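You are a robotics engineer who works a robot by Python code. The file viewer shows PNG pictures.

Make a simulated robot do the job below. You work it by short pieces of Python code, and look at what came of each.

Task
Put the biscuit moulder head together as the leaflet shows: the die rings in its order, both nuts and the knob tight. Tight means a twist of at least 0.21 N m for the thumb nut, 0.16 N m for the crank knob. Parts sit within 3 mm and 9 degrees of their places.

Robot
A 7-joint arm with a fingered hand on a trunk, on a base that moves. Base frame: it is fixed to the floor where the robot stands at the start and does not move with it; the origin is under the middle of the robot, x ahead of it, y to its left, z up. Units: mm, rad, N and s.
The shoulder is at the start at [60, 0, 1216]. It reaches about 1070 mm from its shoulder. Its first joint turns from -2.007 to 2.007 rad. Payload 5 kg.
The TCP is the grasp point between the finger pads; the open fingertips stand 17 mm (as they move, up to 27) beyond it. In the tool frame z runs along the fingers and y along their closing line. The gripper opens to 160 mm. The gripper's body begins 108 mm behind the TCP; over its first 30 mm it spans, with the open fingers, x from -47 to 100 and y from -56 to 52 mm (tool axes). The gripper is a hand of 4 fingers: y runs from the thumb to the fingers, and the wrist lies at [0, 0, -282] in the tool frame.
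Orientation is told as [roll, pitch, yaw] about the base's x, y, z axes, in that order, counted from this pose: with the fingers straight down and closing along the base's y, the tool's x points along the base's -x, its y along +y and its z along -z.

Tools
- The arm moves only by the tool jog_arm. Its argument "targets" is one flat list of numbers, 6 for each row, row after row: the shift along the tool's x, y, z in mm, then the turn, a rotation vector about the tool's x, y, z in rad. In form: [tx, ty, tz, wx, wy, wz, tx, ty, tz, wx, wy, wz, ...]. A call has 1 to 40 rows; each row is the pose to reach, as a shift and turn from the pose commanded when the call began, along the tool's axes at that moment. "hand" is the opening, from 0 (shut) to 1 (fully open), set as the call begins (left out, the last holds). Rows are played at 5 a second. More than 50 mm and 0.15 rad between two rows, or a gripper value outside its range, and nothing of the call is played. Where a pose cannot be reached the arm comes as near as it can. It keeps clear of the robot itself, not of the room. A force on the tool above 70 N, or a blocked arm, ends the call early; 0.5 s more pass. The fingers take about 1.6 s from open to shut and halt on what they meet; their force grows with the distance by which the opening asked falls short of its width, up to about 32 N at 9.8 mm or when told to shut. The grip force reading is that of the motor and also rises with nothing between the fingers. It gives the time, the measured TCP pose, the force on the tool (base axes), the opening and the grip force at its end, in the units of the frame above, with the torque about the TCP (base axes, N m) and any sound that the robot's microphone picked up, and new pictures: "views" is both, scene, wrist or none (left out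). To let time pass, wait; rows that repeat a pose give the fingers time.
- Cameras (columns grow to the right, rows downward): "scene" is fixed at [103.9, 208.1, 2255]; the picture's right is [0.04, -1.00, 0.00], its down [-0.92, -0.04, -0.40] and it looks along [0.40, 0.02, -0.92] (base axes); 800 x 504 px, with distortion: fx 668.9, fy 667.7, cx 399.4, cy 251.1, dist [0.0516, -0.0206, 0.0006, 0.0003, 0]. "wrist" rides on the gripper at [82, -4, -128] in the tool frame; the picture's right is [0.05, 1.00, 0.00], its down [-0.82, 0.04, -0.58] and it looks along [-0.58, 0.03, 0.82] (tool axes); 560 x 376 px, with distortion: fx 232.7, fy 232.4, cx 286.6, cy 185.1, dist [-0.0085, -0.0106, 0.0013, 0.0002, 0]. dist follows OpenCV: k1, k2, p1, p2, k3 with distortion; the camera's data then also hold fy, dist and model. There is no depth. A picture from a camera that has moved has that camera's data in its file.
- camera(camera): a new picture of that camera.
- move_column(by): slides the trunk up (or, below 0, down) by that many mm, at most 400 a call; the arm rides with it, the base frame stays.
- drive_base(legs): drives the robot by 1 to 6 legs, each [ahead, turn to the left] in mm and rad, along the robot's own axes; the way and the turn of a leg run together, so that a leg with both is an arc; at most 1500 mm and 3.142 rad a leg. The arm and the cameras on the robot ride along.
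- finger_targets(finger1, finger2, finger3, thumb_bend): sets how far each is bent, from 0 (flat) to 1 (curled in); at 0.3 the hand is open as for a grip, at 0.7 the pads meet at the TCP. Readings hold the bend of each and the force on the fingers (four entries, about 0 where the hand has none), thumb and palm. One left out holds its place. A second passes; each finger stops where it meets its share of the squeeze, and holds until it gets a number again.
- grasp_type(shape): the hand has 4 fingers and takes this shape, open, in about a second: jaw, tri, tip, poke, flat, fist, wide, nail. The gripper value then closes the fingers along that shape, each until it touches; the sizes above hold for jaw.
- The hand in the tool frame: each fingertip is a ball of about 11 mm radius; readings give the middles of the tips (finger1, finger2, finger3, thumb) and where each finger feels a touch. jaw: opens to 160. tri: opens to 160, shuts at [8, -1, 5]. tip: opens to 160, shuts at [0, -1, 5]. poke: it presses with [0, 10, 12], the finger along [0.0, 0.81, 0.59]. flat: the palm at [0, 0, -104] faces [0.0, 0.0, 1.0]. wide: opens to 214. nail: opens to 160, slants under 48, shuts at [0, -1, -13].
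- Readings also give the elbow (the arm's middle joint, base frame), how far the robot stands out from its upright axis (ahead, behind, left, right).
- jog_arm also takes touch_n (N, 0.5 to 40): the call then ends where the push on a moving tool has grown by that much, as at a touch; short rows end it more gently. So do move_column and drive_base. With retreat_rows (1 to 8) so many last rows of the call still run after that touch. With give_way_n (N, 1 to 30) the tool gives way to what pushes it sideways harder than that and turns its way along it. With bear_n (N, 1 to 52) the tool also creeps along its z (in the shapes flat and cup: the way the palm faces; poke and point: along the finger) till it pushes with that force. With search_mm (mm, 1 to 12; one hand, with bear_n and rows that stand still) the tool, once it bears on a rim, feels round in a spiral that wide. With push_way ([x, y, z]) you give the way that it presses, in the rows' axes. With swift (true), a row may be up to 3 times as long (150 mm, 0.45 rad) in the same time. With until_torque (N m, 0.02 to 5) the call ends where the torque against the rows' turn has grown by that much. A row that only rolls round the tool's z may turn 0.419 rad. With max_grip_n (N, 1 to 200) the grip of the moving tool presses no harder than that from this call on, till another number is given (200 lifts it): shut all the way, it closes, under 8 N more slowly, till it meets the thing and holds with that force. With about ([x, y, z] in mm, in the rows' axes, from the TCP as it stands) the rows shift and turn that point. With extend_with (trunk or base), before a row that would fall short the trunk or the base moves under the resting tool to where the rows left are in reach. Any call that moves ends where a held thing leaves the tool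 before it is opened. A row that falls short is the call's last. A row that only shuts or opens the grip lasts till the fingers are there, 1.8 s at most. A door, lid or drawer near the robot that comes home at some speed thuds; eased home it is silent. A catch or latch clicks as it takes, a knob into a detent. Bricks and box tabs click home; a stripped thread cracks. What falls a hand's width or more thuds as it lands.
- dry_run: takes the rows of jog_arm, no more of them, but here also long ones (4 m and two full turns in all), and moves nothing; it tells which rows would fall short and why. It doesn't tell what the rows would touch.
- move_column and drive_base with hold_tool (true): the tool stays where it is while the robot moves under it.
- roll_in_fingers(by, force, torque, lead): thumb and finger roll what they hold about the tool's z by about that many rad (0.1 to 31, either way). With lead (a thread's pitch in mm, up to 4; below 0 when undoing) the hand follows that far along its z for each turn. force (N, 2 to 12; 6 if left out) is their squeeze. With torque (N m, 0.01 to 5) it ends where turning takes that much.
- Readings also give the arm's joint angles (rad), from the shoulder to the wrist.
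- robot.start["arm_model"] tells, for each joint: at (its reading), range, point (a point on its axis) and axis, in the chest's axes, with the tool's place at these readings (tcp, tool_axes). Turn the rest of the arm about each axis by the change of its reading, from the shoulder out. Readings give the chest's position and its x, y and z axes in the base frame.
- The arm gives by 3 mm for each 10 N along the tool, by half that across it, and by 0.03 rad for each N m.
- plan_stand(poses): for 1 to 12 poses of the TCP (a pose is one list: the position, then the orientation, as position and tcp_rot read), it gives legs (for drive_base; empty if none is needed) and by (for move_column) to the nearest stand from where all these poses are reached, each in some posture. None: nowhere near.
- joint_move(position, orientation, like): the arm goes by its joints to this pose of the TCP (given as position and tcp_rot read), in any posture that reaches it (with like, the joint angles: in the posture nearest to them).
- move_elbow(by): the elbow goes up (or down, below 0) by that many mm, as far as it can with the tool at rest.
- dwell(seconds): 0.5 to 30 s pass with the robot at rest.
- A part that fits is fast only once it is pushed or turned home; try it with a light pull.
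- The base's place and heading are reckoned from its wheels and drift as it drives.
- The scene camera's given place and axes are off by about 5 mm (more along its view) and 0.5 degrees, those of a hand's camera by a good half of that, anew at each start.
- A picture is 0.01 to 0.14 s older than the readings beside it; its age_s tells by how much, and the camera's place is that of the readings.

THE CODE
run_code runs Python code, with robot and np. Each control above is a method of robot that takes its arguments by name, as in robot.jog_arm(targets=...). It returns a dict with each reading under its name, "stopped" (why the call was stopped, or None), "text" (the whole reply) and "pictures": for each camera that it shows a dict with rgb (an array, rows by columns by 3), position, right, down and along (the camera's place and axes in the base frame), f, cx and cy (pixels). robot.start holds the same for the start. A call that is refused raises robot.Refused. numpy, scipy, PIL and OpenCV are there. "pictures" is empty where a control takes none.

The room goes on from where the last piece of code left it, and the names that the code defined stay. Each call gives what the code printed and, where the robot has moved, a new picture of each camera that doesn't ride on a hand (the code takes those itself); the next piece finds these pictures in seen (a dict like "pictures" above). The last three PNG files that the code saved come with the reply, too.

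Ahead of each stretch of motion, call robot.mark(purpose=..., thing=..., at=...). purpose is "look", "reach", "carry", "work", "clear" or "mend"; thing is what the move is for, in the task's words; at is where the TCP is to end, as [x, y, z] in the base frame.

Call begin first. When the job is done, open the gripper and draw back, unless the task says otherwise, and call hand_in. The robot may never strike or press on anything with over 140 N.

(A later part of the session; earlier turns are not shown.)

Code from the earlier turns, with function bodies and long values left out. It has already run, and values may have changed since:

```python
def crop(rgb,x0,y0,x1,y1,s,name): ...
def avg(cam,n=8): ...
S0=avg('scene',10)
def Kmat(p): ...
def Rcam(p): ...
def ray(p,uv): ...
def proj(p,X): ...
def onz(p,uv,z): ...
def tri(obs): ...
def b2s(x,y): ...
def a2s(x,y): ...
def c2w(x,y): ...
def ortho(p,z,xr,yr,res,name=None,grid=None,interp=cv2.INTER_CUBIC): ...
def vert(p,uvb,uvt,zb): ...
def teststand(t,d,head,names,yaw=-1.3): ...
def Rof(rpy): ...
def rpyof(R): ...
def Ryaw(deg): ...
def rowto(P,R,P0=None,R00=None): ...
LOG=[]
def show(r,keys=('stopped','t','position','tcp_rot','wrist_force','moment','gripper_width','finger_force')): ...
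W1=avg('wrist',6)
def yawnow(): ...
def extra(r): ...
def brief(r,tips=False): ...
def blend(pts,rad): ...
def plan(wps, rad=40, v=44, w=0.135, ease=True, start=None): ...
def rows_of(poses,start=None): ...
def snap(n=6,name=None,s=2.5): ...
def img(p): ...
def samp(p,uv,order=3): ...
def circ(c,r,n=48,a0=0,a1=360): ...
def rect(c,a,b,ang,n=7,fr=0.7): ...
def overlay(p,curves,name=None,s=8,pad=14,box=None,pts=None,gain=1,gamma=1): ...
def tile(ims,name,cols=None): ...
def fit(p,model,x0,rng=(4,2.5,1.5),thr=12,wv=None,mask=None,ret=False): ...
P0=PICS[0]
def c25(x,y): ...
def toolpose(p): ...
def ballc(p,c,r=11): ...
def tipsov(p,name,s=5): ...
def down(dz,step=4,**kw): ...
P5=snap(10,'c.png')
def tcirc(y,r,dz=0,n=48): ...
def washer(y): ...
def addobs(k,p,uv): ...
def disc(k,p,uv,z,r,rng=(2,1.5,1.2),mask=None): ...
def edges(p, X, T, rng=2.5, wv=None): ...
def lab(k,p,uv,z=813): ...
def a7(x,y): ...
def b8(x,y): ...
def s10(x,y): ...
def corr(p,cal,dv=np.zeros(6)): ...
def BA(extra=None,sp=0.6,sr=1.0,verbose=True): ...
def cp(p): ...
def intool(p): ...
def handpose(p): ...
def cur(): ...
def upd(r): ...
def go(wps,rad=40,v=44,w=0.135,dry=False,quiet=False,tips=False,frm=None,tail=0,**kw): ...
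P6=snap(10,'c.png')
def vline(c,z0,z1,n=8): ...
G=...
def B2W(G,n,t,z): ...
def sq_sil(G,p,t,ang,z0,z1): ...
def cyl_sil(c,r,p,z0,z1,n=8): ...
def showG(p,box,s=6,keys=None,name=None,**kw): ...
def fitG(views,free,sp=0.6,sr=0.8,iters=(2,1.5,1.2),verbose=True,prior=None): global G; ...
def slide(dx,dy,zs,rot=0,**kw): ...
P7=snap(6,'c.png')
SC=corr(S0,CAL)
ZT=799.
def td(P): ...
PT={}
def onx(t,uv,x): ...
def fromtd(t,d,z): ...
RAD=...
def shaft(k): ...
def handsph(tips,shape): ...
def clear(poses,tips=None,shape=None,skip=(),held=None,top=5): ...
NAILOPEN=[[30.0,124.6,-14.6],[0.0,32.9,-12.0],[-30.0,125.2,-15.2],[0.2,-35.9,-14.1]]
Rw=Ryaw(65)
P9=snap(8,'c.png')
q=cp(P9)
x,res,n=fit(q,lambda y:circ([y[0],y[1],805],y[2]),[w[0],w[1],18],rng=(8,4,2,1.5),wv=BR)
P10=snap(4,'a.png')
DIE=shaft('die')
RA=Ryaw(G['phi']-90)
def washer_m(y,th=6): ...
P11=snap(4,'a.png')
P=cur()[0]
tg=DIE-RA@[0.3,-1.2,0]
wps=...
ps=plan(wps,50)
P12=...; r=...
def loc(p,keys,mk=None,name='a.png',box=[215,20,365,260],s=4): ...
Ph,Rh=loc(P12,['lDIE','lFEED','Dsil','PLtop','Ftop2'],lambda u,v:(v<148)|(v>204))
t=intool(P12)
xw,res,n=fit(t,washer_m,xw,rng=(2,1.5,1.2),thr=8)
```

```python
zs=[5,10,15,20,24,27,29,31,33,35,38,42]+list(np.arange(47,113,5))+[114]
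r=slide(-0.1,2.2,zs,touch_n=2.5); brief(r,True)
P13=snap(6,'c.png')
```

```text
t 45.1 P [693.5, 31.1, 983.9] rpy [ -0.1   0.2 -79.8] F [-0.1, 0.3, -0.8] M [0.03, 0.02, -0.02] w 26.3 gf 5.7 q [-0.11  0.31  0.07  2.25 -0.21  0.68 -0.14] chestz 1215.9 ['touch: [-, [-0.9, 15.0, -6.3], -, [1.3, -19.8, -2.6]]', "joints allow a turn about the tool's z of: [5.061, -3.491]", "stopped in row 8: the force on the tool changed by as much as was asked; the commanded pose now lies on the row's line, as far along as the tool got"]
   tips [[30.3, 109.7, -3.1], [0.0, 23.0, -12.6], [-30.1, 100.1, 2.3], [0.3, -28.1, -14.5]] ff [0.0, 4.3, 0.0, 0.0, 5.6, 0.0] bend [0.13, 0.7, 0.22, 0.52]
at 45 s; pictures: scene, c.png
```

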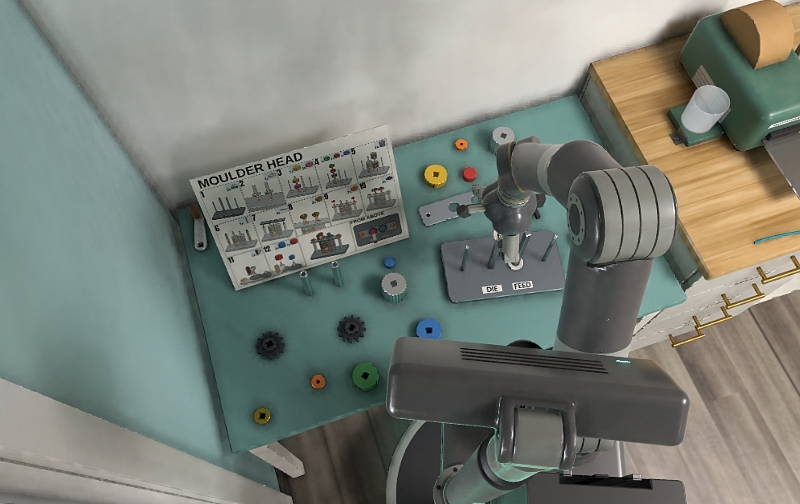

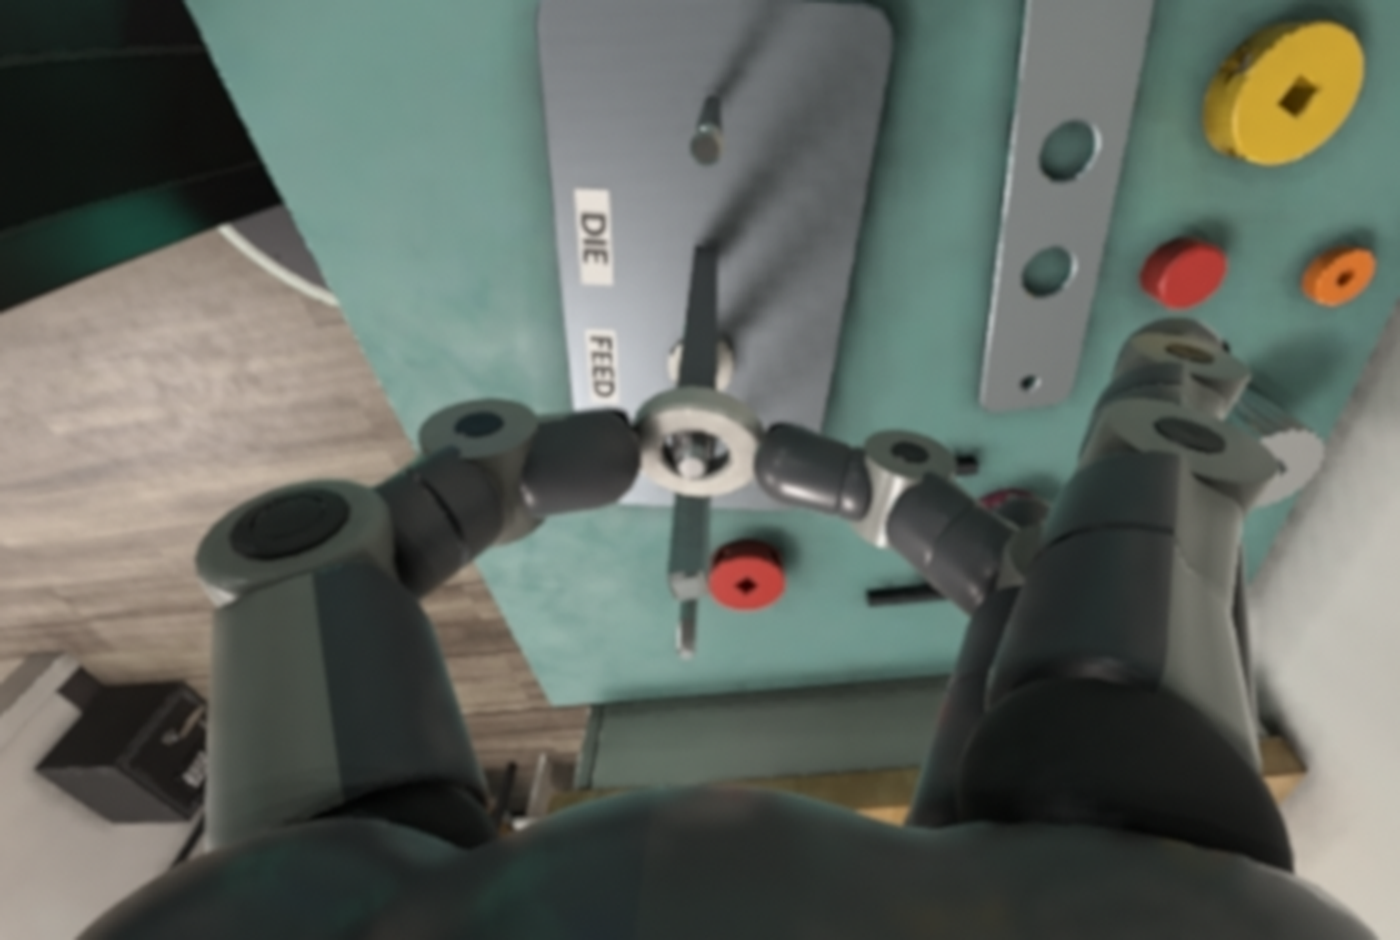

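```python
Ph,Rh=loc(P13,['lDIE','Dsil','PLtop','Ftop2','stud'],lambda u,v:(v<152)|(v>204)|((u>270)&(u<283)&(v>179)&(v<193)),box=[215,30,365,270],s=5)
t=intool(P13); xw2,res,n=fit(t,washer_m,[0.5,-1.8,-7,-3,12],rng=(2,1.5,1.2),thr=8); print(xw2,res,n)
overlay(t,[washer_m(xw2)[0]],'b.png',9,box=[245,140,320,215])
print(Rh.T@(DIE-Ph))
for l in LOG: print(l['t'],l['position'],np.round(np.degrees(l['tcp_rot']),2),np.round(np.degrees(rpyof(l['cR'])),2) if 'cR' in l else '',l['joint angles'])
```

```text
{}
dv [-0.5  -0.11 -0.3  -0.46 -0.07 -0.01] sd [0.16 0.23 0.26]
[('lDIE', 28, 0.3), ('Dsil', 13, 0.6), ('PLtop', 8, 1.1), ('Ftop2', 15, 0.8), ('stud', 14, 0.8)]
hand [692.57  29.69 983.67] [ -0.03   0.09 -79.8 ]
[-1.41 -1.88 -3.31 -3.29 13.44] 0.264774926936154 84
[-0.15 -2.42  0.93]
3.8 [706.1, -315.5, 1093.8] [ 0.   -0.06  0.29]  [0.567, 0.3, -0.028, 1.895, -0.288, 1.107, -2.471]
6.0 [595.2, -149.3, 915.5] [ 0.   -0.06  0.23]  [0.382, 0.36, 0.04, 2.506, -0.131, 0.319, -1.948]
7.4 [586.5, -143.2, 826.2] [ 0.11  0.34 14.5 ]  [0.34, 0.646, 0.005, 2.482, -0.201, 0.021, -1.967]
10.4 [586.0, -142.1, 798.8] [ 0.    0.34 14.5 ]  [0.319, 0.738, -0.014, 2.454, -0.188, -0.054, -1.937]
12.8 [585.1, -140.7, 801.1] [ 1.15  0.11 14.55]  [0.351, 0.731, 0.01, 2.454, -0.201, -0.035, -1.944]
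14.1 [585.6, -141.0, 832.1] [ 0.11  0.29 14.61]  [0.344, 0.627, 0.012, 2.489, -0.223, 0.038, -1.951]
17.3 [700.2, -33.0, 1049.8] [ -0.11  -0.17 -80.1 ]  [0.044, 0.178, 0.072, 2.206, -0.257, 0.885, -0.356]
18.3 [702.9, -26.3, 999.2] [ -0.11  -0.17 -79.98] [  0.    0.  -80.3] [0.026, 0.284, 0.072, 2.231, -0.227, 0.73, -0.286]
23.8 [701.7, -26.7, 900.4] [  0.    -0.23 -80.56] [  0.    0.  -80.3] [0.007, 0.52, 0.047, 2.246, -0.18, 0.436, -0.173]
25.4 [701.8, -26.6, 900.3] [  0.    -0.23 -80.56] [  0.    0.  -80.3] [0.007, 0.52, 0.047, 2.246, -0.182, 0.436, -0.173]
31.6 [568.6, 566.5, 834.5] [-0.11 -0.17 64.92] [ 0.  0. 65.] [-0.841, 1.152, 0.515, 1.269, -0.899, 1.026, -1.475]
34.5 [564.5, 562.8, 798.7] [ 0.   -0.17 64.92] [ 0.  0. 65.] [-0.855, 1.204, 0.497, 1.262, -0.904, 0.972, -1.442]
36.6 [563.6, 564.0, 800.6] [ 0.97 -0.11 64.92] [ 0.  0. 65.] [-0.843, 1.203, 0.51, 1.265, -0.895, 0.969, -1.452]
37.6 [564.0, 561.7, 822.8] [ 0.   -0.11 64.92] [ 0.  0. 65.] [-0.846, 1.159, 0.506, 1.286, -0.897, 0.997, -1.454]
42.9 [690.8, 29.5, 1011.5] [ -0.23  -0.34 -79.93] [  0.     0.   -79.94] [-0.113, 0.244, 0.072, 2.244, -0.234, 0.764, -0.159]
45.1 [693.5, 31.1, 983.9] [ -0.06   0.23 -79.81] [  0.     0.   -79.94] [-0.11, 0.311, 0.072, 2.25, -0.209, 0.675, -0.138]
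at 45 s; pictures: a.png, b.png
```

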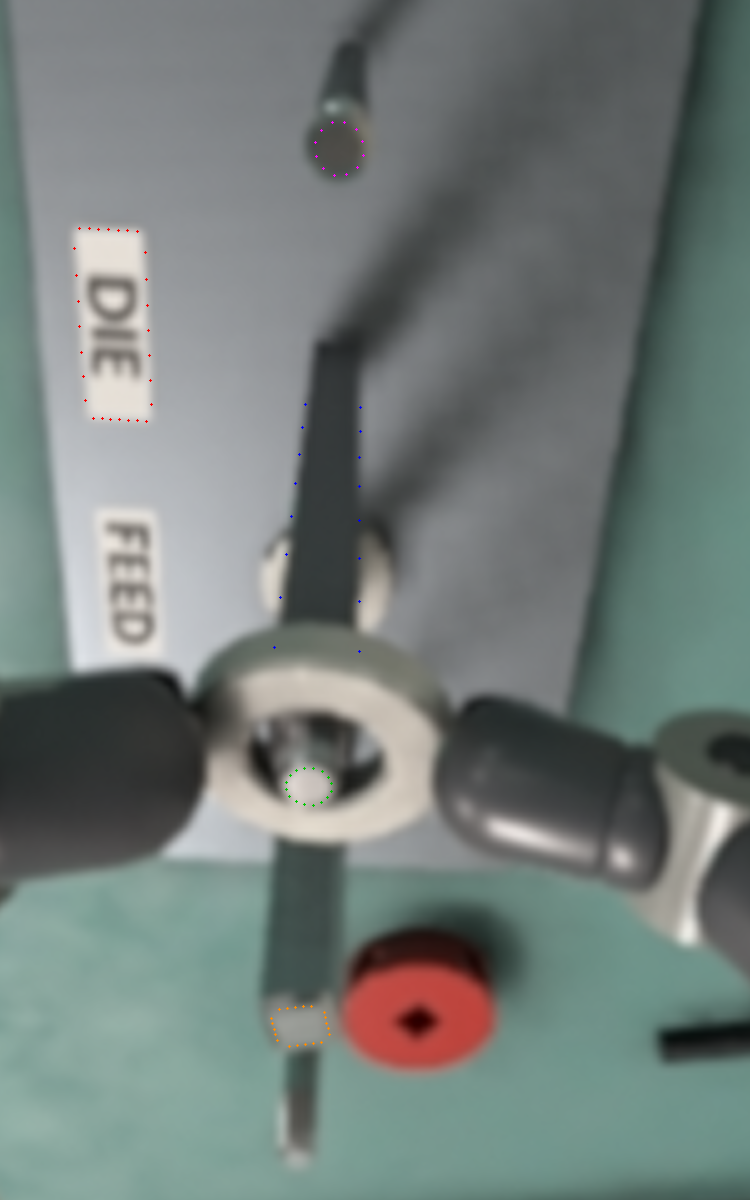

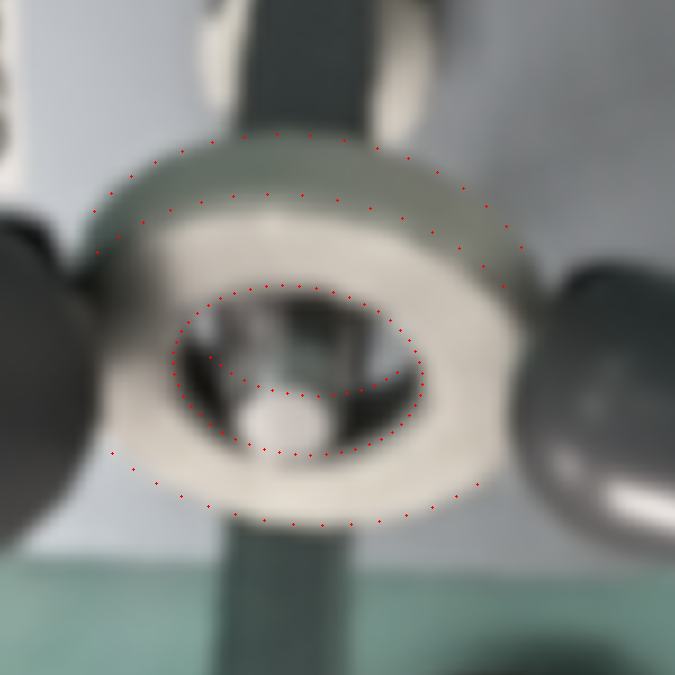

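```python
zs=[0,1.5,3,4.5,6,8,10,13,17]+list(np.arange(22,86,5))+[86]
r=slide(0.8,-0.9,zs,touch_n=4.5); brief(r,True)
P14=snap(6,'c.png')
```

```text
t 50.1 P [693.2, 30.7, 897.2] rpy [ -0.1   0.2 -79.8] F [-1.7, 0.6, -0.1] M [0.01, -0.01, 0.02] w 25.2 gf 5.6 q [-0.13  0.52  0.05  2.26 -0.17  0.43 -0.05] chestz 1215.9 ['touch: [-, [0.2, 15.8, -6.2], -, [2.9, -18.8, -2.2]]', "joints allow a turn about the tool's z of: [4.538, -3.665]"]
   tips [[30.3, 109.7, -3.1], [0.3, 23.2, -11.3], [-30.1, 100.1, 2.3], [0.3, -28.1, -14.5]] ff [0.0, 3.5, 0.0, 0.0, 4.1, 0.1] bend [0.13, 0.69, 0.22, 0.52]
at 50 s; pictures: scene, c.png
```

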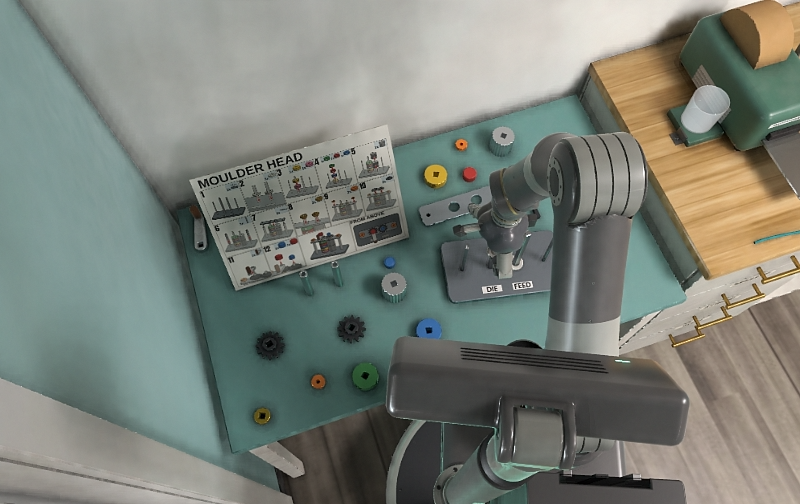

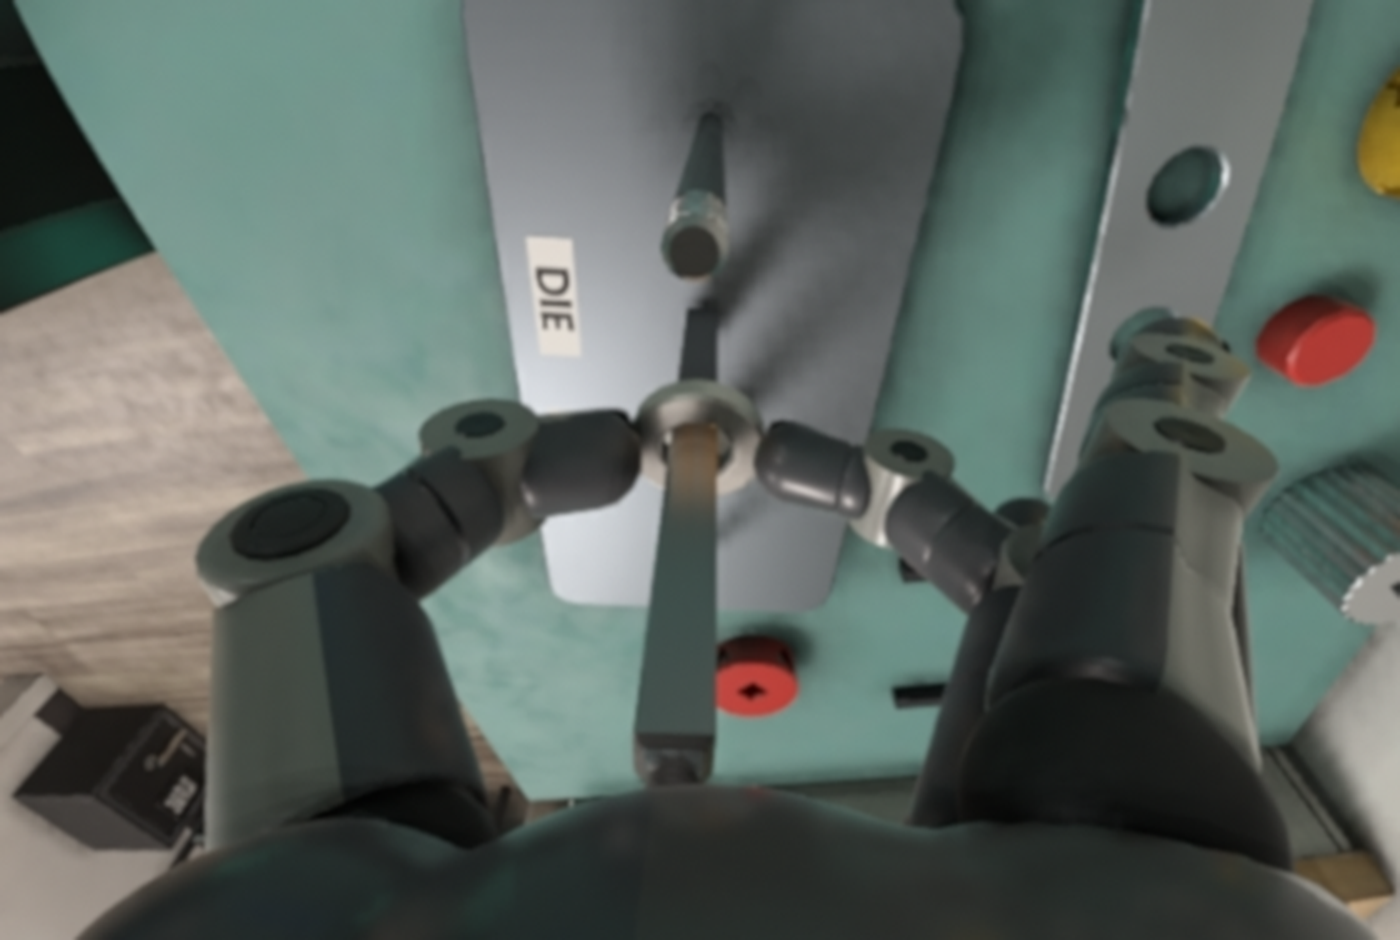

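```python
robot.mark(purpose='clear',thing='washer',at=[693,30,1040])
r=upd(robot.jog_arm(targets=[0.]*6*3,hand=46/160)); brief(r,True)
P15=snap(6,'c.png')
DK=[-.577,-.577,-.577]
def sqfit(q,c,a0=None,side=13.2,rng=(2,1.5,1.2),thr=6):
    z=c[2]; best=None
    for a in ([a0] if a0 is not None else range(0,90,10)):
        m=lambda y:rect([y[0],y[1],z],y[2],y[2],y[3],n=7,fr=.65)
        X,T=m([c[0],c[1],side,a]); e,n,st=edges(q,X,T,1.2,DK); sc=st.sum()-3*np.abs(((e-proj(q,X))*n).sum(1))@st/3
        if best is None or sc>best[0]: best=(sc,a)
    x,res,n=fit(q,m,[c[0],c[1],side,best[1]],rng=rng,wv=DK,thr=thr); x[3]%=90; return x,res,m(x)[0]
def cq(p):
    samp(p,np.zeros((1,2))); return cp(p)
ims=[]
def part(k,p,z=None,r=None,rng=(3,2,1.5,1.2),sq=True,add=True,s=6,c0=None,wv=None,**kw):
    q=cq(p); z=z or PT[k][2]; r=r or RAD[k]; c0=PT[k] if c0 is None else c0
    m=lambda y:circ([y[0],y[1],z],y[2]); x,res,n=fit(q,m,[c0[0],c0[1],r],rng=rng,wv=wv,**kw); cur_=[m(x)[0]]; o=None
    if sq: o,res2,X=sqfit(q,[x[0],x[1],z]); cur_.append(X)
    print(k,x,round(res,2),n,o)
    if add: addobs(k,p,proj(q,[x[0],x[1],z]))
    ims.append(overlay(q,cur_,None,s,pad=8)); return x,o
for k,ps_ in {'pink':[S0,W1,P5,P6],'red':[S0,W1,P0,P7,P12,P14],'yellow':[S0,P12,P13],'roll2':[S0,P5,P6],'blue':[S0],'green':[S0],'roll1':[S0]}.items():
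    for p in ps_: part(k,p,z=817 if 'roll' not in k else 852,add=k in('yellow','blue','green','roll1') or p is P6 and k=='roll2',s=4)
tile(ims,'a.png',5)
```

```text
t 51.7 P [693.3, 30.5, 897.3] rpy [ -0.1   0.2 -79.8] F [-0.1, 0.6, -0.6] M [-0.01, 0.01, -0.01] w 47.9 gf 0.1 q [-0.13  0.52  0.05  2.26 -0.17  0.43 -0.05] chestz 1215.9 ['mean force: [0.0, 0.09, 0.07]', "joints allow a turn about the tool's z of: [4.538, -3.665]"]
   tips [[30.1, 122.2, -13.1], [0.1, 34.4, -11.8], [-29.1, 123.7, -15.0], [0.4, -35.8, -13.9]] ff [0.0, 0.1, 0.0, 0.1, 0.0, 0.1] bend [0.03, 0.62, 0.02, 0.46]
pink [ 935.04 -104.88   27.67] 0.1 48 [ 934.77 -105.17   13.     43.05]
pink [ 934.47 -106.33   28.21] 0.15 42 [ 934.32 -106.46   12.57   46.33]
pink [ 934.71 -105.26   28.27] 0.19 48 [ 934.81 -105.58   11.63   39.46]
pink [ 935.05 -105.71   28.14] 0.1 48 [ 935.07 -105.96   11.25   47.76]
red [ 770.32 -191.81   27.49] 0.1 48 [ 770.32 -192.     13.14   54.73]
red [ 770.27 -192.65   28.16] 0.17 44 [ 770.66 -192.87   12.36   56.31]
red [ 767.64 -191.49   27.44] 0.1 46 [ 768.78 -191.6    11.52   59.93]
red [ 770.55 -190.21   27.13] 0.1 42 [ 770.05 -190.96   11.72   57.69]
red [ 770.16 -190.6    27.57] 0.09 47 [ 770.24 -191.66   11.47   57.2 ]
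red [ 769.14 -189.71   27.18] 0.11 39 [ 768.83 -190.58   11.57   55.78]
yellow [927.02 162.27  27.72] 0.1 47 [926.93 161.74  13.63  86.13]
yellow [927.21 161.98  28.27] 0.1 47 [927.37 161.82  12.38  80.95]
yellow [927.8  162.49  28.33] 0.1 46 [927.85 162.55  12.56  80.36]
roll2 [1022.02    0.62   26.96] 0.2 48 [1023.01    0.58   12.89   67.98]
roll2 [1022.02    0.2    27.4 ] 0.2 48 [1022.62    0.36   12.26   63.86]
roll2 [1022.21    0.1    27.31] 0.19 47 [1022.54    0.39   12.39   64.4 ]
blue [528.81 166.38  27.86] 0.12 47 [529.34 166.58  12.64   9.32]
green [422.31 300.63  27.83] 0.12 47 [422.66 300.89  13.88  64.76]
roll1 [622.96 248.89  27.19] 0.11 48 [622.55 248.78  12.48  24.41]
at 52 s; pictures: scene, c.png, a.png
```

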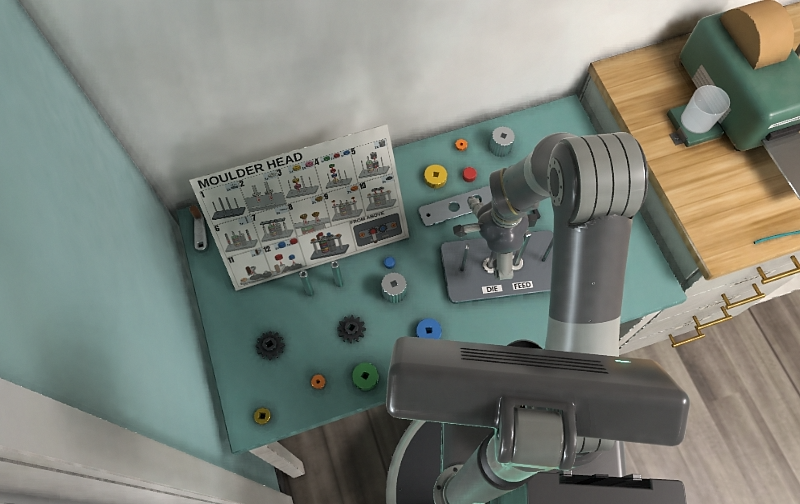

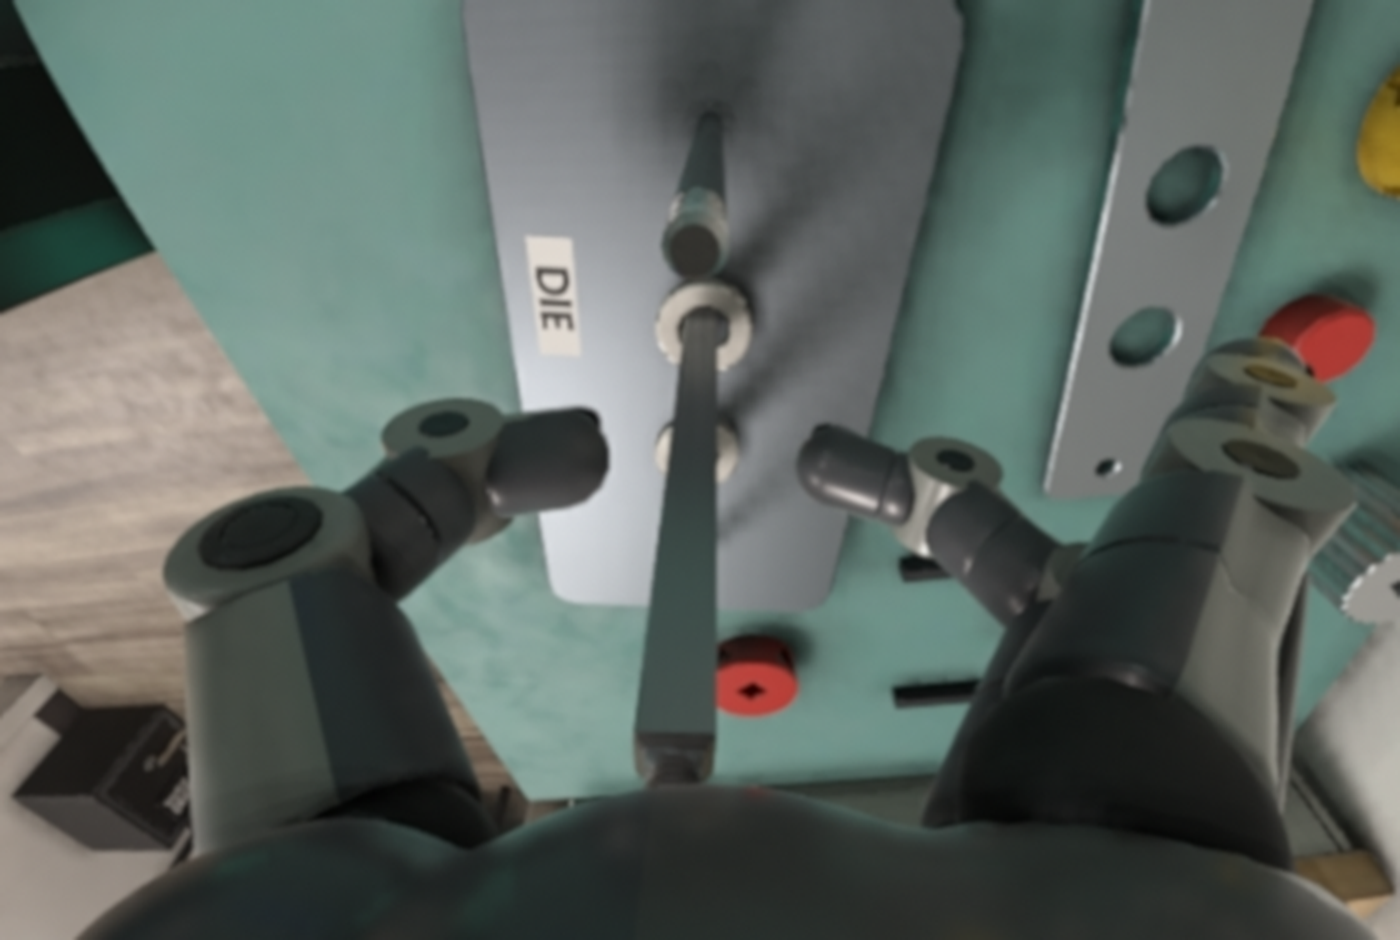

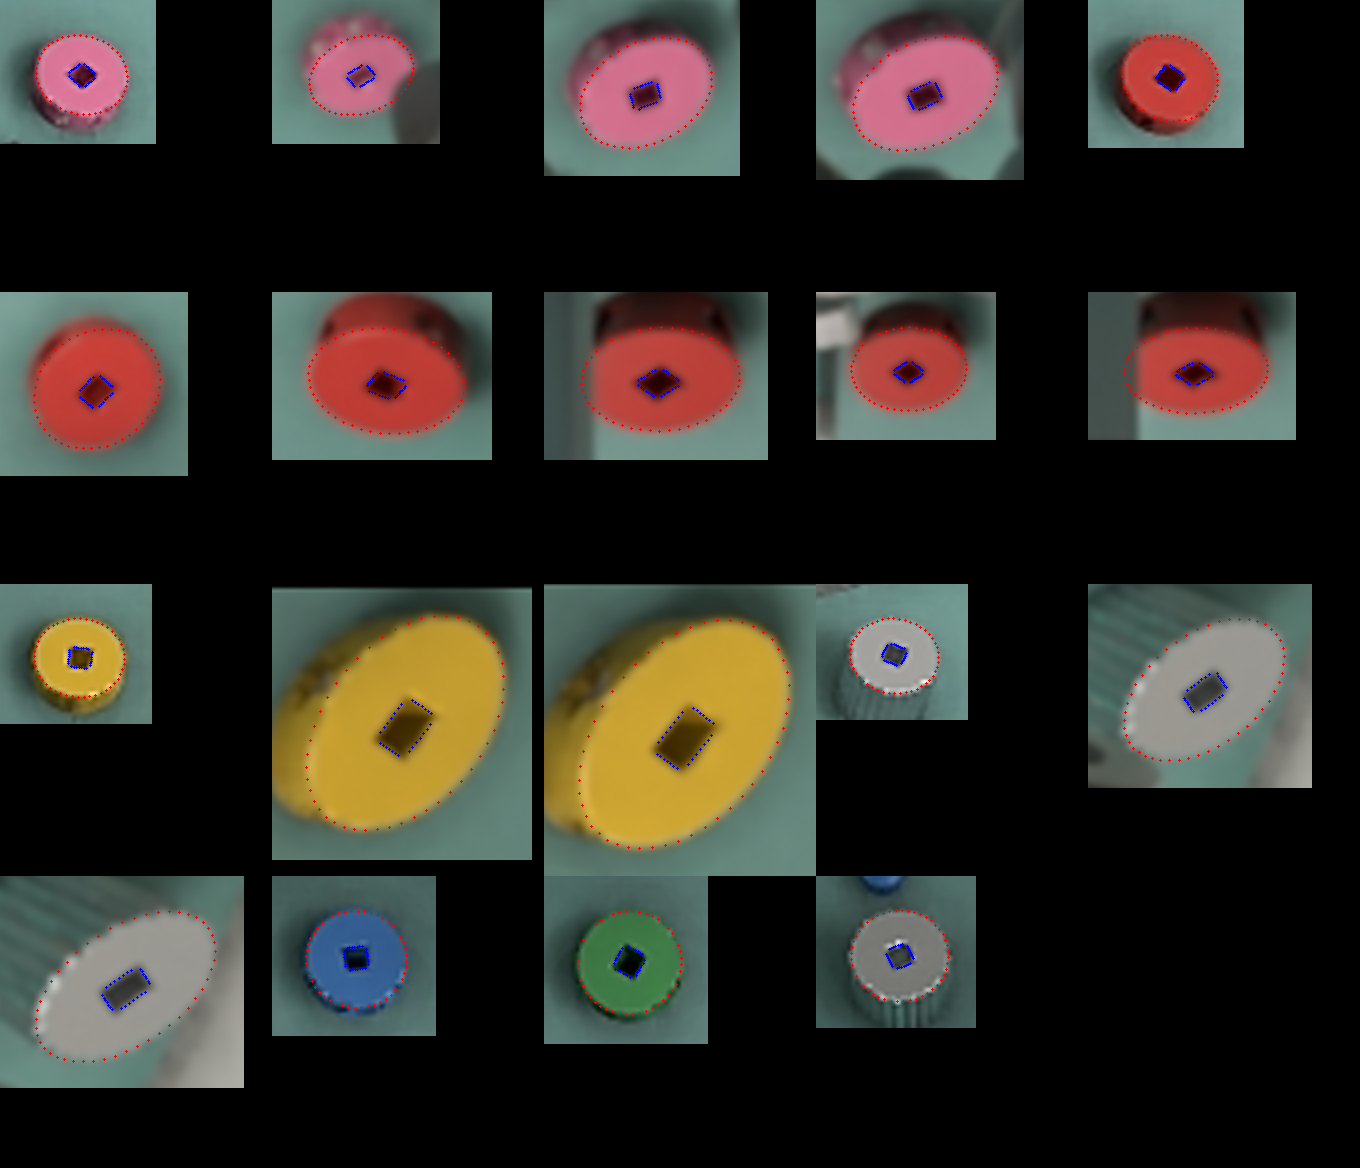

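```python
CAL,XP,DVb=BA(verbose=True)
SC=corr(S0,CAL)
```

```text
cal [ 2.17  2.48 -0.85 -1.38  2.88 -5.6  -2.09 -6.24 -6.03 -4.46 -6.71 -4.49] sd [1.08 0.77 2.96 2.65 2.09 1.69 4.44 4.87 4.93 2.91 3.08 1.46] cost 10.628319168005344
dv rms [0.29 0.49 0.26 0.22 0.24 0.11]
lDIE [634.32  25.22 814.92] [[-0.0, 0.1], [0.0, 0.0], [-0.1, 0.0], [-0.0, -0.0]]
lFEED [646.86 -43.69 814.79] [[0.0, -0.0], [0.1, 0.1], [-0.2, 0.1], [0.0, 0.0]]
wR [ 583.75 -141.17  806.04] [[-0.0, -0.0], [0.1, -0.1], [0.1, 0.1], [-0.0, -0.1]]
red [ 770.73 -191.87  816.28] [[-0.1, -0.1], [-0.1, 0.1], [-0.2, 0.1]]
pink [ 934.76 -104.94  817.17] [[0.1, -0.0], [0.0, -0.1], [0.1, 0.1], [0.0, 0.0]]
roll2 [1021.      0.99  852.72] [[-0.0, -0.0], [-0.0, -0.0], [0.0, 0.0]]
nutR [1018.87  100.03  812.44] [[-0.0, -0.0], [0.0, -0.0]]
knob [933.55  78.74 817.29] [[0.0, 0.0], [-0.0, 0.0]]
feedtop [699.93 -28.35 981.48] [[-0.0, 0.2], [-0.0, -0.0], [0.0, 0.2]]
postRtop [711.64 -93.43 957.3 ] [[0.0, -0.2], [0.1, -0.0], [0.1, -0.3]]
wL [567.23 563.56 803.22] [[0.0, 0.0], [-0.0, 0.0]]
yellow [922.98 162.04 822.19] [[0.0, -0.0], [0.1, -0.0], [-0.1, -0.0]]
at 52 s; pictures: none, as the robot has not moved
```

```python
CAL[:6]=[2.23,3.26,-0.57,-0.72,1.11,-3.54]
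def jawtips(w):
    y=w/2+11; z=6+10*(1-((y-51)/40)**2)
    return [[30,y,z],[0,y,z],[-30,y,z],[0,-y-2,z-2]]
PT['pink']=np.array([935,-105.3,818.]); Rp=Ryaw(-45); c=PT['pink']; P=cur()[0]
tg=c+Rp@[0,1,0]
wps=[([P[0],P[1],1050],RA),([tg[0]-40,tg[1]+20,1020],Ryaw(-50)),([tg[0],tg[1],940],Rp),([tg[0],tg[1],865],Rp)]
ps=plan(wps,50); print(len(ps),clear(ps,jawtips(80),'jaw'),clear(ps+[(np.r_[tg[:2],828],Rp)],jawtips(80),'jaw'))
robot.mark(purpose='reach',thing='pink die ring',at=[tg[0],tg[1],828])
r=upd(robot.grasp_type(shape='jaw')); brief(r,True)
r=go(wps,50,hand=0.5,tips=True)
P16=snap(8,'c.png'); ims=[]
x,o=part('pink',P16,z=817,rng=(6,3,2,1.5),s=8); Ph,Rh=handpose(P16); print(Ph,Rh.T@(np.r_[x[:2],817]-Ph))
q=cq(P16); overlay(q,[circ([x[0],x[1],817],x[2])[0],circ([x[0],x[1],799],x[2])[0]],'a.png',10);
```

```text
14 [('die', (3.8, 0, 0)), ('pink', (27.6, 13, 12)), ('feed', (31.2, 5, 24)), ('table', (39.0, 13, 6)), ('roll2', (40.4, 13, 14))] [('table', (2.0, 14, 6)), ('die', (3.8, 0, 0)), ('pink', (11.8, 14, 24)), ('roll2', (31.2, 14, 16)), ('feed', (31.2, 5, 24))]
t 52.6 P [693.2, 30.5, 897.3] rpy [ -0.1   0.2 -79.8] F [0.7, 0.4, -0.2] M [0.01, 0.0, 0.02] w 159.2 gf 0.2 q [-0.13  0.52  0.05  2.26 -0.17  0.43 -0.05] chestz 1215.9 []
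   tips [[29.7, 90.9, 5.9], [0.4, 89.8, 5.8], [-30.5, 91.0, 5.9], [-0.1, -91.1, 4.2]] ff [0.1, 0.0, 0.0, 0.0, 0.1, 0.0] bend [0.29, 0.3, 0.3, 0.32]
t 55.9 P [935.7, -104.8, 865.2] rpy [ -0.1   0.2 -45.3] F [0.6, -0.1, 0.1] M [0.0, -0.03, -0.01] w 80.2 gf 0.1 q [ 0.17  0.98  0.11  1.4  -0.37  0.91 -1.04] chestz 1215.9 ["joints allow a turn about the tool's z of: [5.061, -2.269]"]
   tips [[29.8, 49.7, 7.1], [0.5, 49.3, 6.1], [-29.6, 50.7, 5.8], [-0.1, -53.8, 3.4]] ff [0.0, 0.1, 0.0, 0.1, 0.0, 0.0] bend [0.5, 0.5, 0.5, 0.5]
pink [ 934.34 -104.29   27.97] 0.19 43 [ 933.95 -104.78   12.67   45.36]
[ 936.06 -105.1   865.25] [ 1.65 -0.51 48.26]
at 56 s; pictures: scene, c.png, a.png
```

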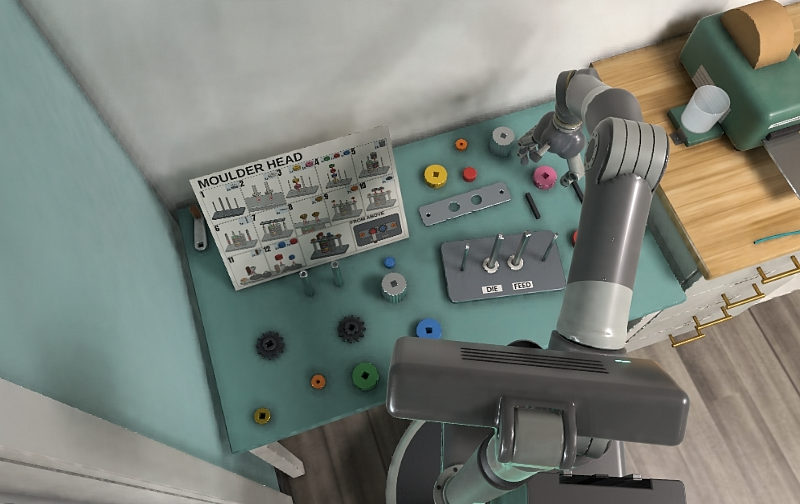

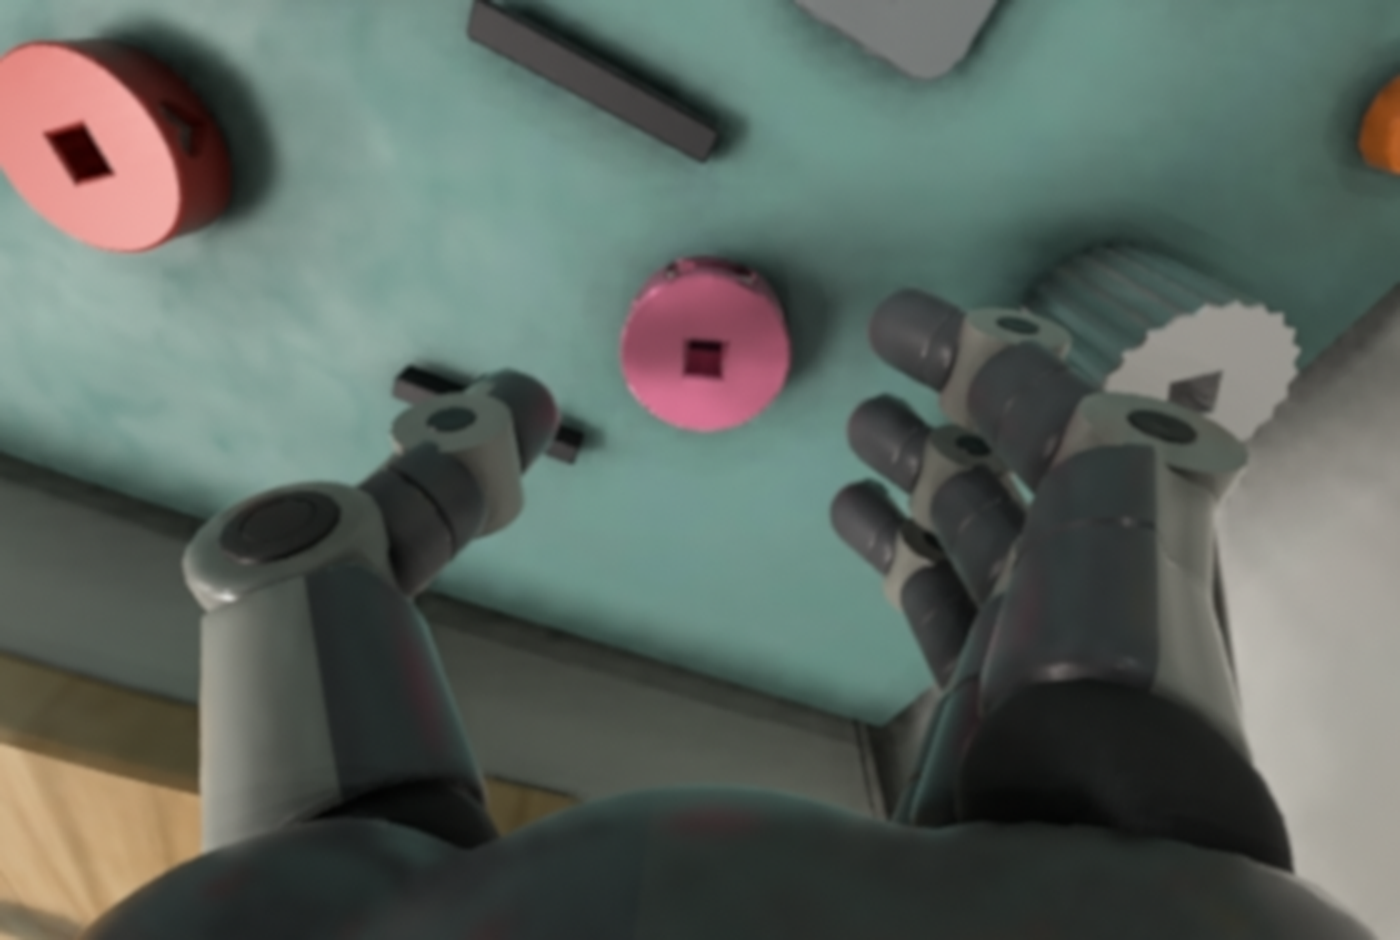

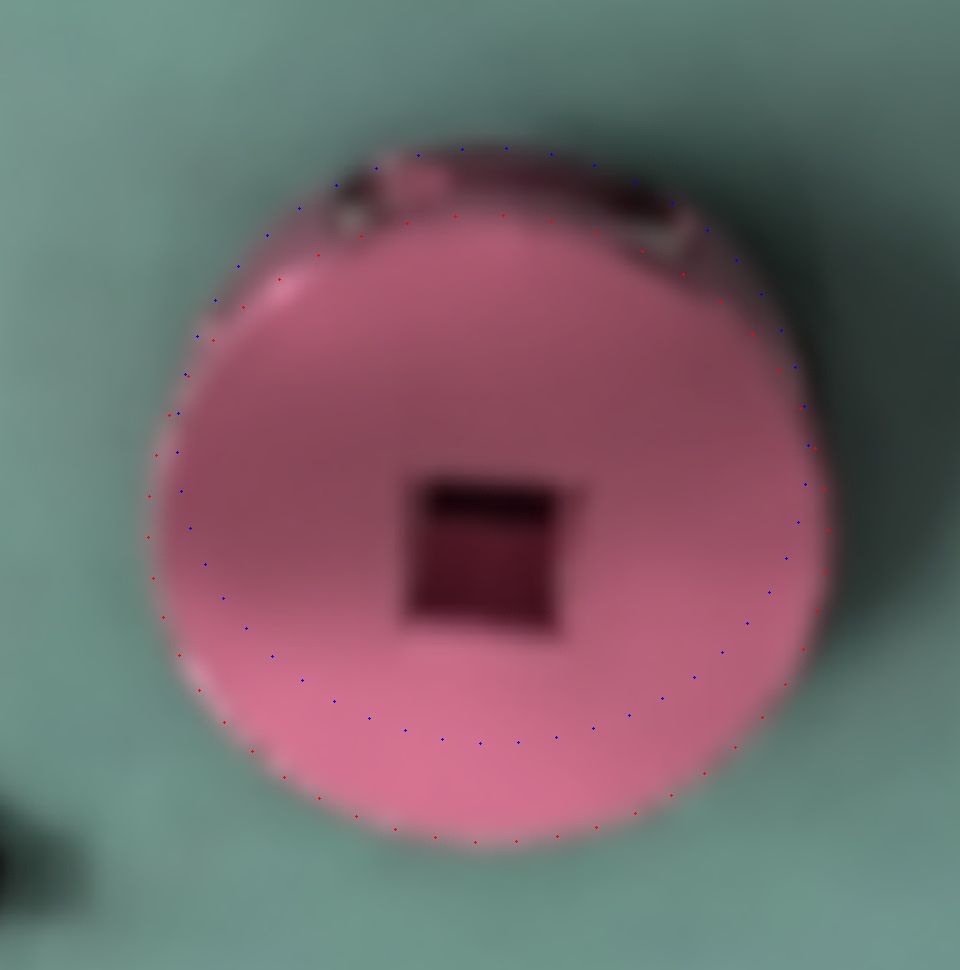

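```python
r=slide(1.2,0.8,[12,28,40,45,46.3]); brief(r,True)
P17=snap(4,'a.png')
r=upd(robot.jog_arm(targets=[0.]*6,hand=0,max_grip_n=16)); brief(r,True)
P18=snap(6,'c.png')
```

```text
t 57.2 P [934.5, -102.9, 820.1] rpy [ -0.1   0.2 -45.3] F [0.0, -0.3, -0.4] M [0.0, 0.0, 0.01] w 80.2 gf 0.1 q [ 0.17  1.06  0.1   1.38 -0.36  0.84 -1.01] chestz 1215.9 ["joints allow a turn about the tool's z of: [5.061, -2.269]"]
   tips [[29.8, 49.7, 7.1], [0.5, 49.3, 6.1], [-29.6, 50.7, 5.8], [-0.1, -53.8, 3.4]] ff [0.0, 0.0, 0.1, 0.1, 0.1, 0.0] bend [0.5, 0.5, 0.5, 0.5]
t 58.9 P [934.5, -102.9, 820.5] rpy [  0.    0.2 -45.3] F [-1.3, 0.3, 0.1] M [-0.01, 0.01, -0.01] w 44.9 gf 0.2 q [ 0.17  1.05  0.11  1.38 -0.36  0.84 -1.01] chestz 1215.9 ['mean force: [0.05, 0.07, -0.1]', 'touch: [-, [0.5, 26.5, 7.3], -, [0.6, -27.6, 5.4]]', "joints allow a turn about the tool's z of: [5.061, -2.269]"]
   tips [[29.8, 25.4, 7.1], [-0.2, 36.4, 6.8], [-30.8, 29.3, 6.1], [-0.6, -39.5, 5.2]] ff [0.0, 0.8, 0.1, 0.0, 0.9, 0.0] bend [0.62, 0.57, 0.61, 0.57]
at 59 s; pictures: scene, a.png, c.png
```

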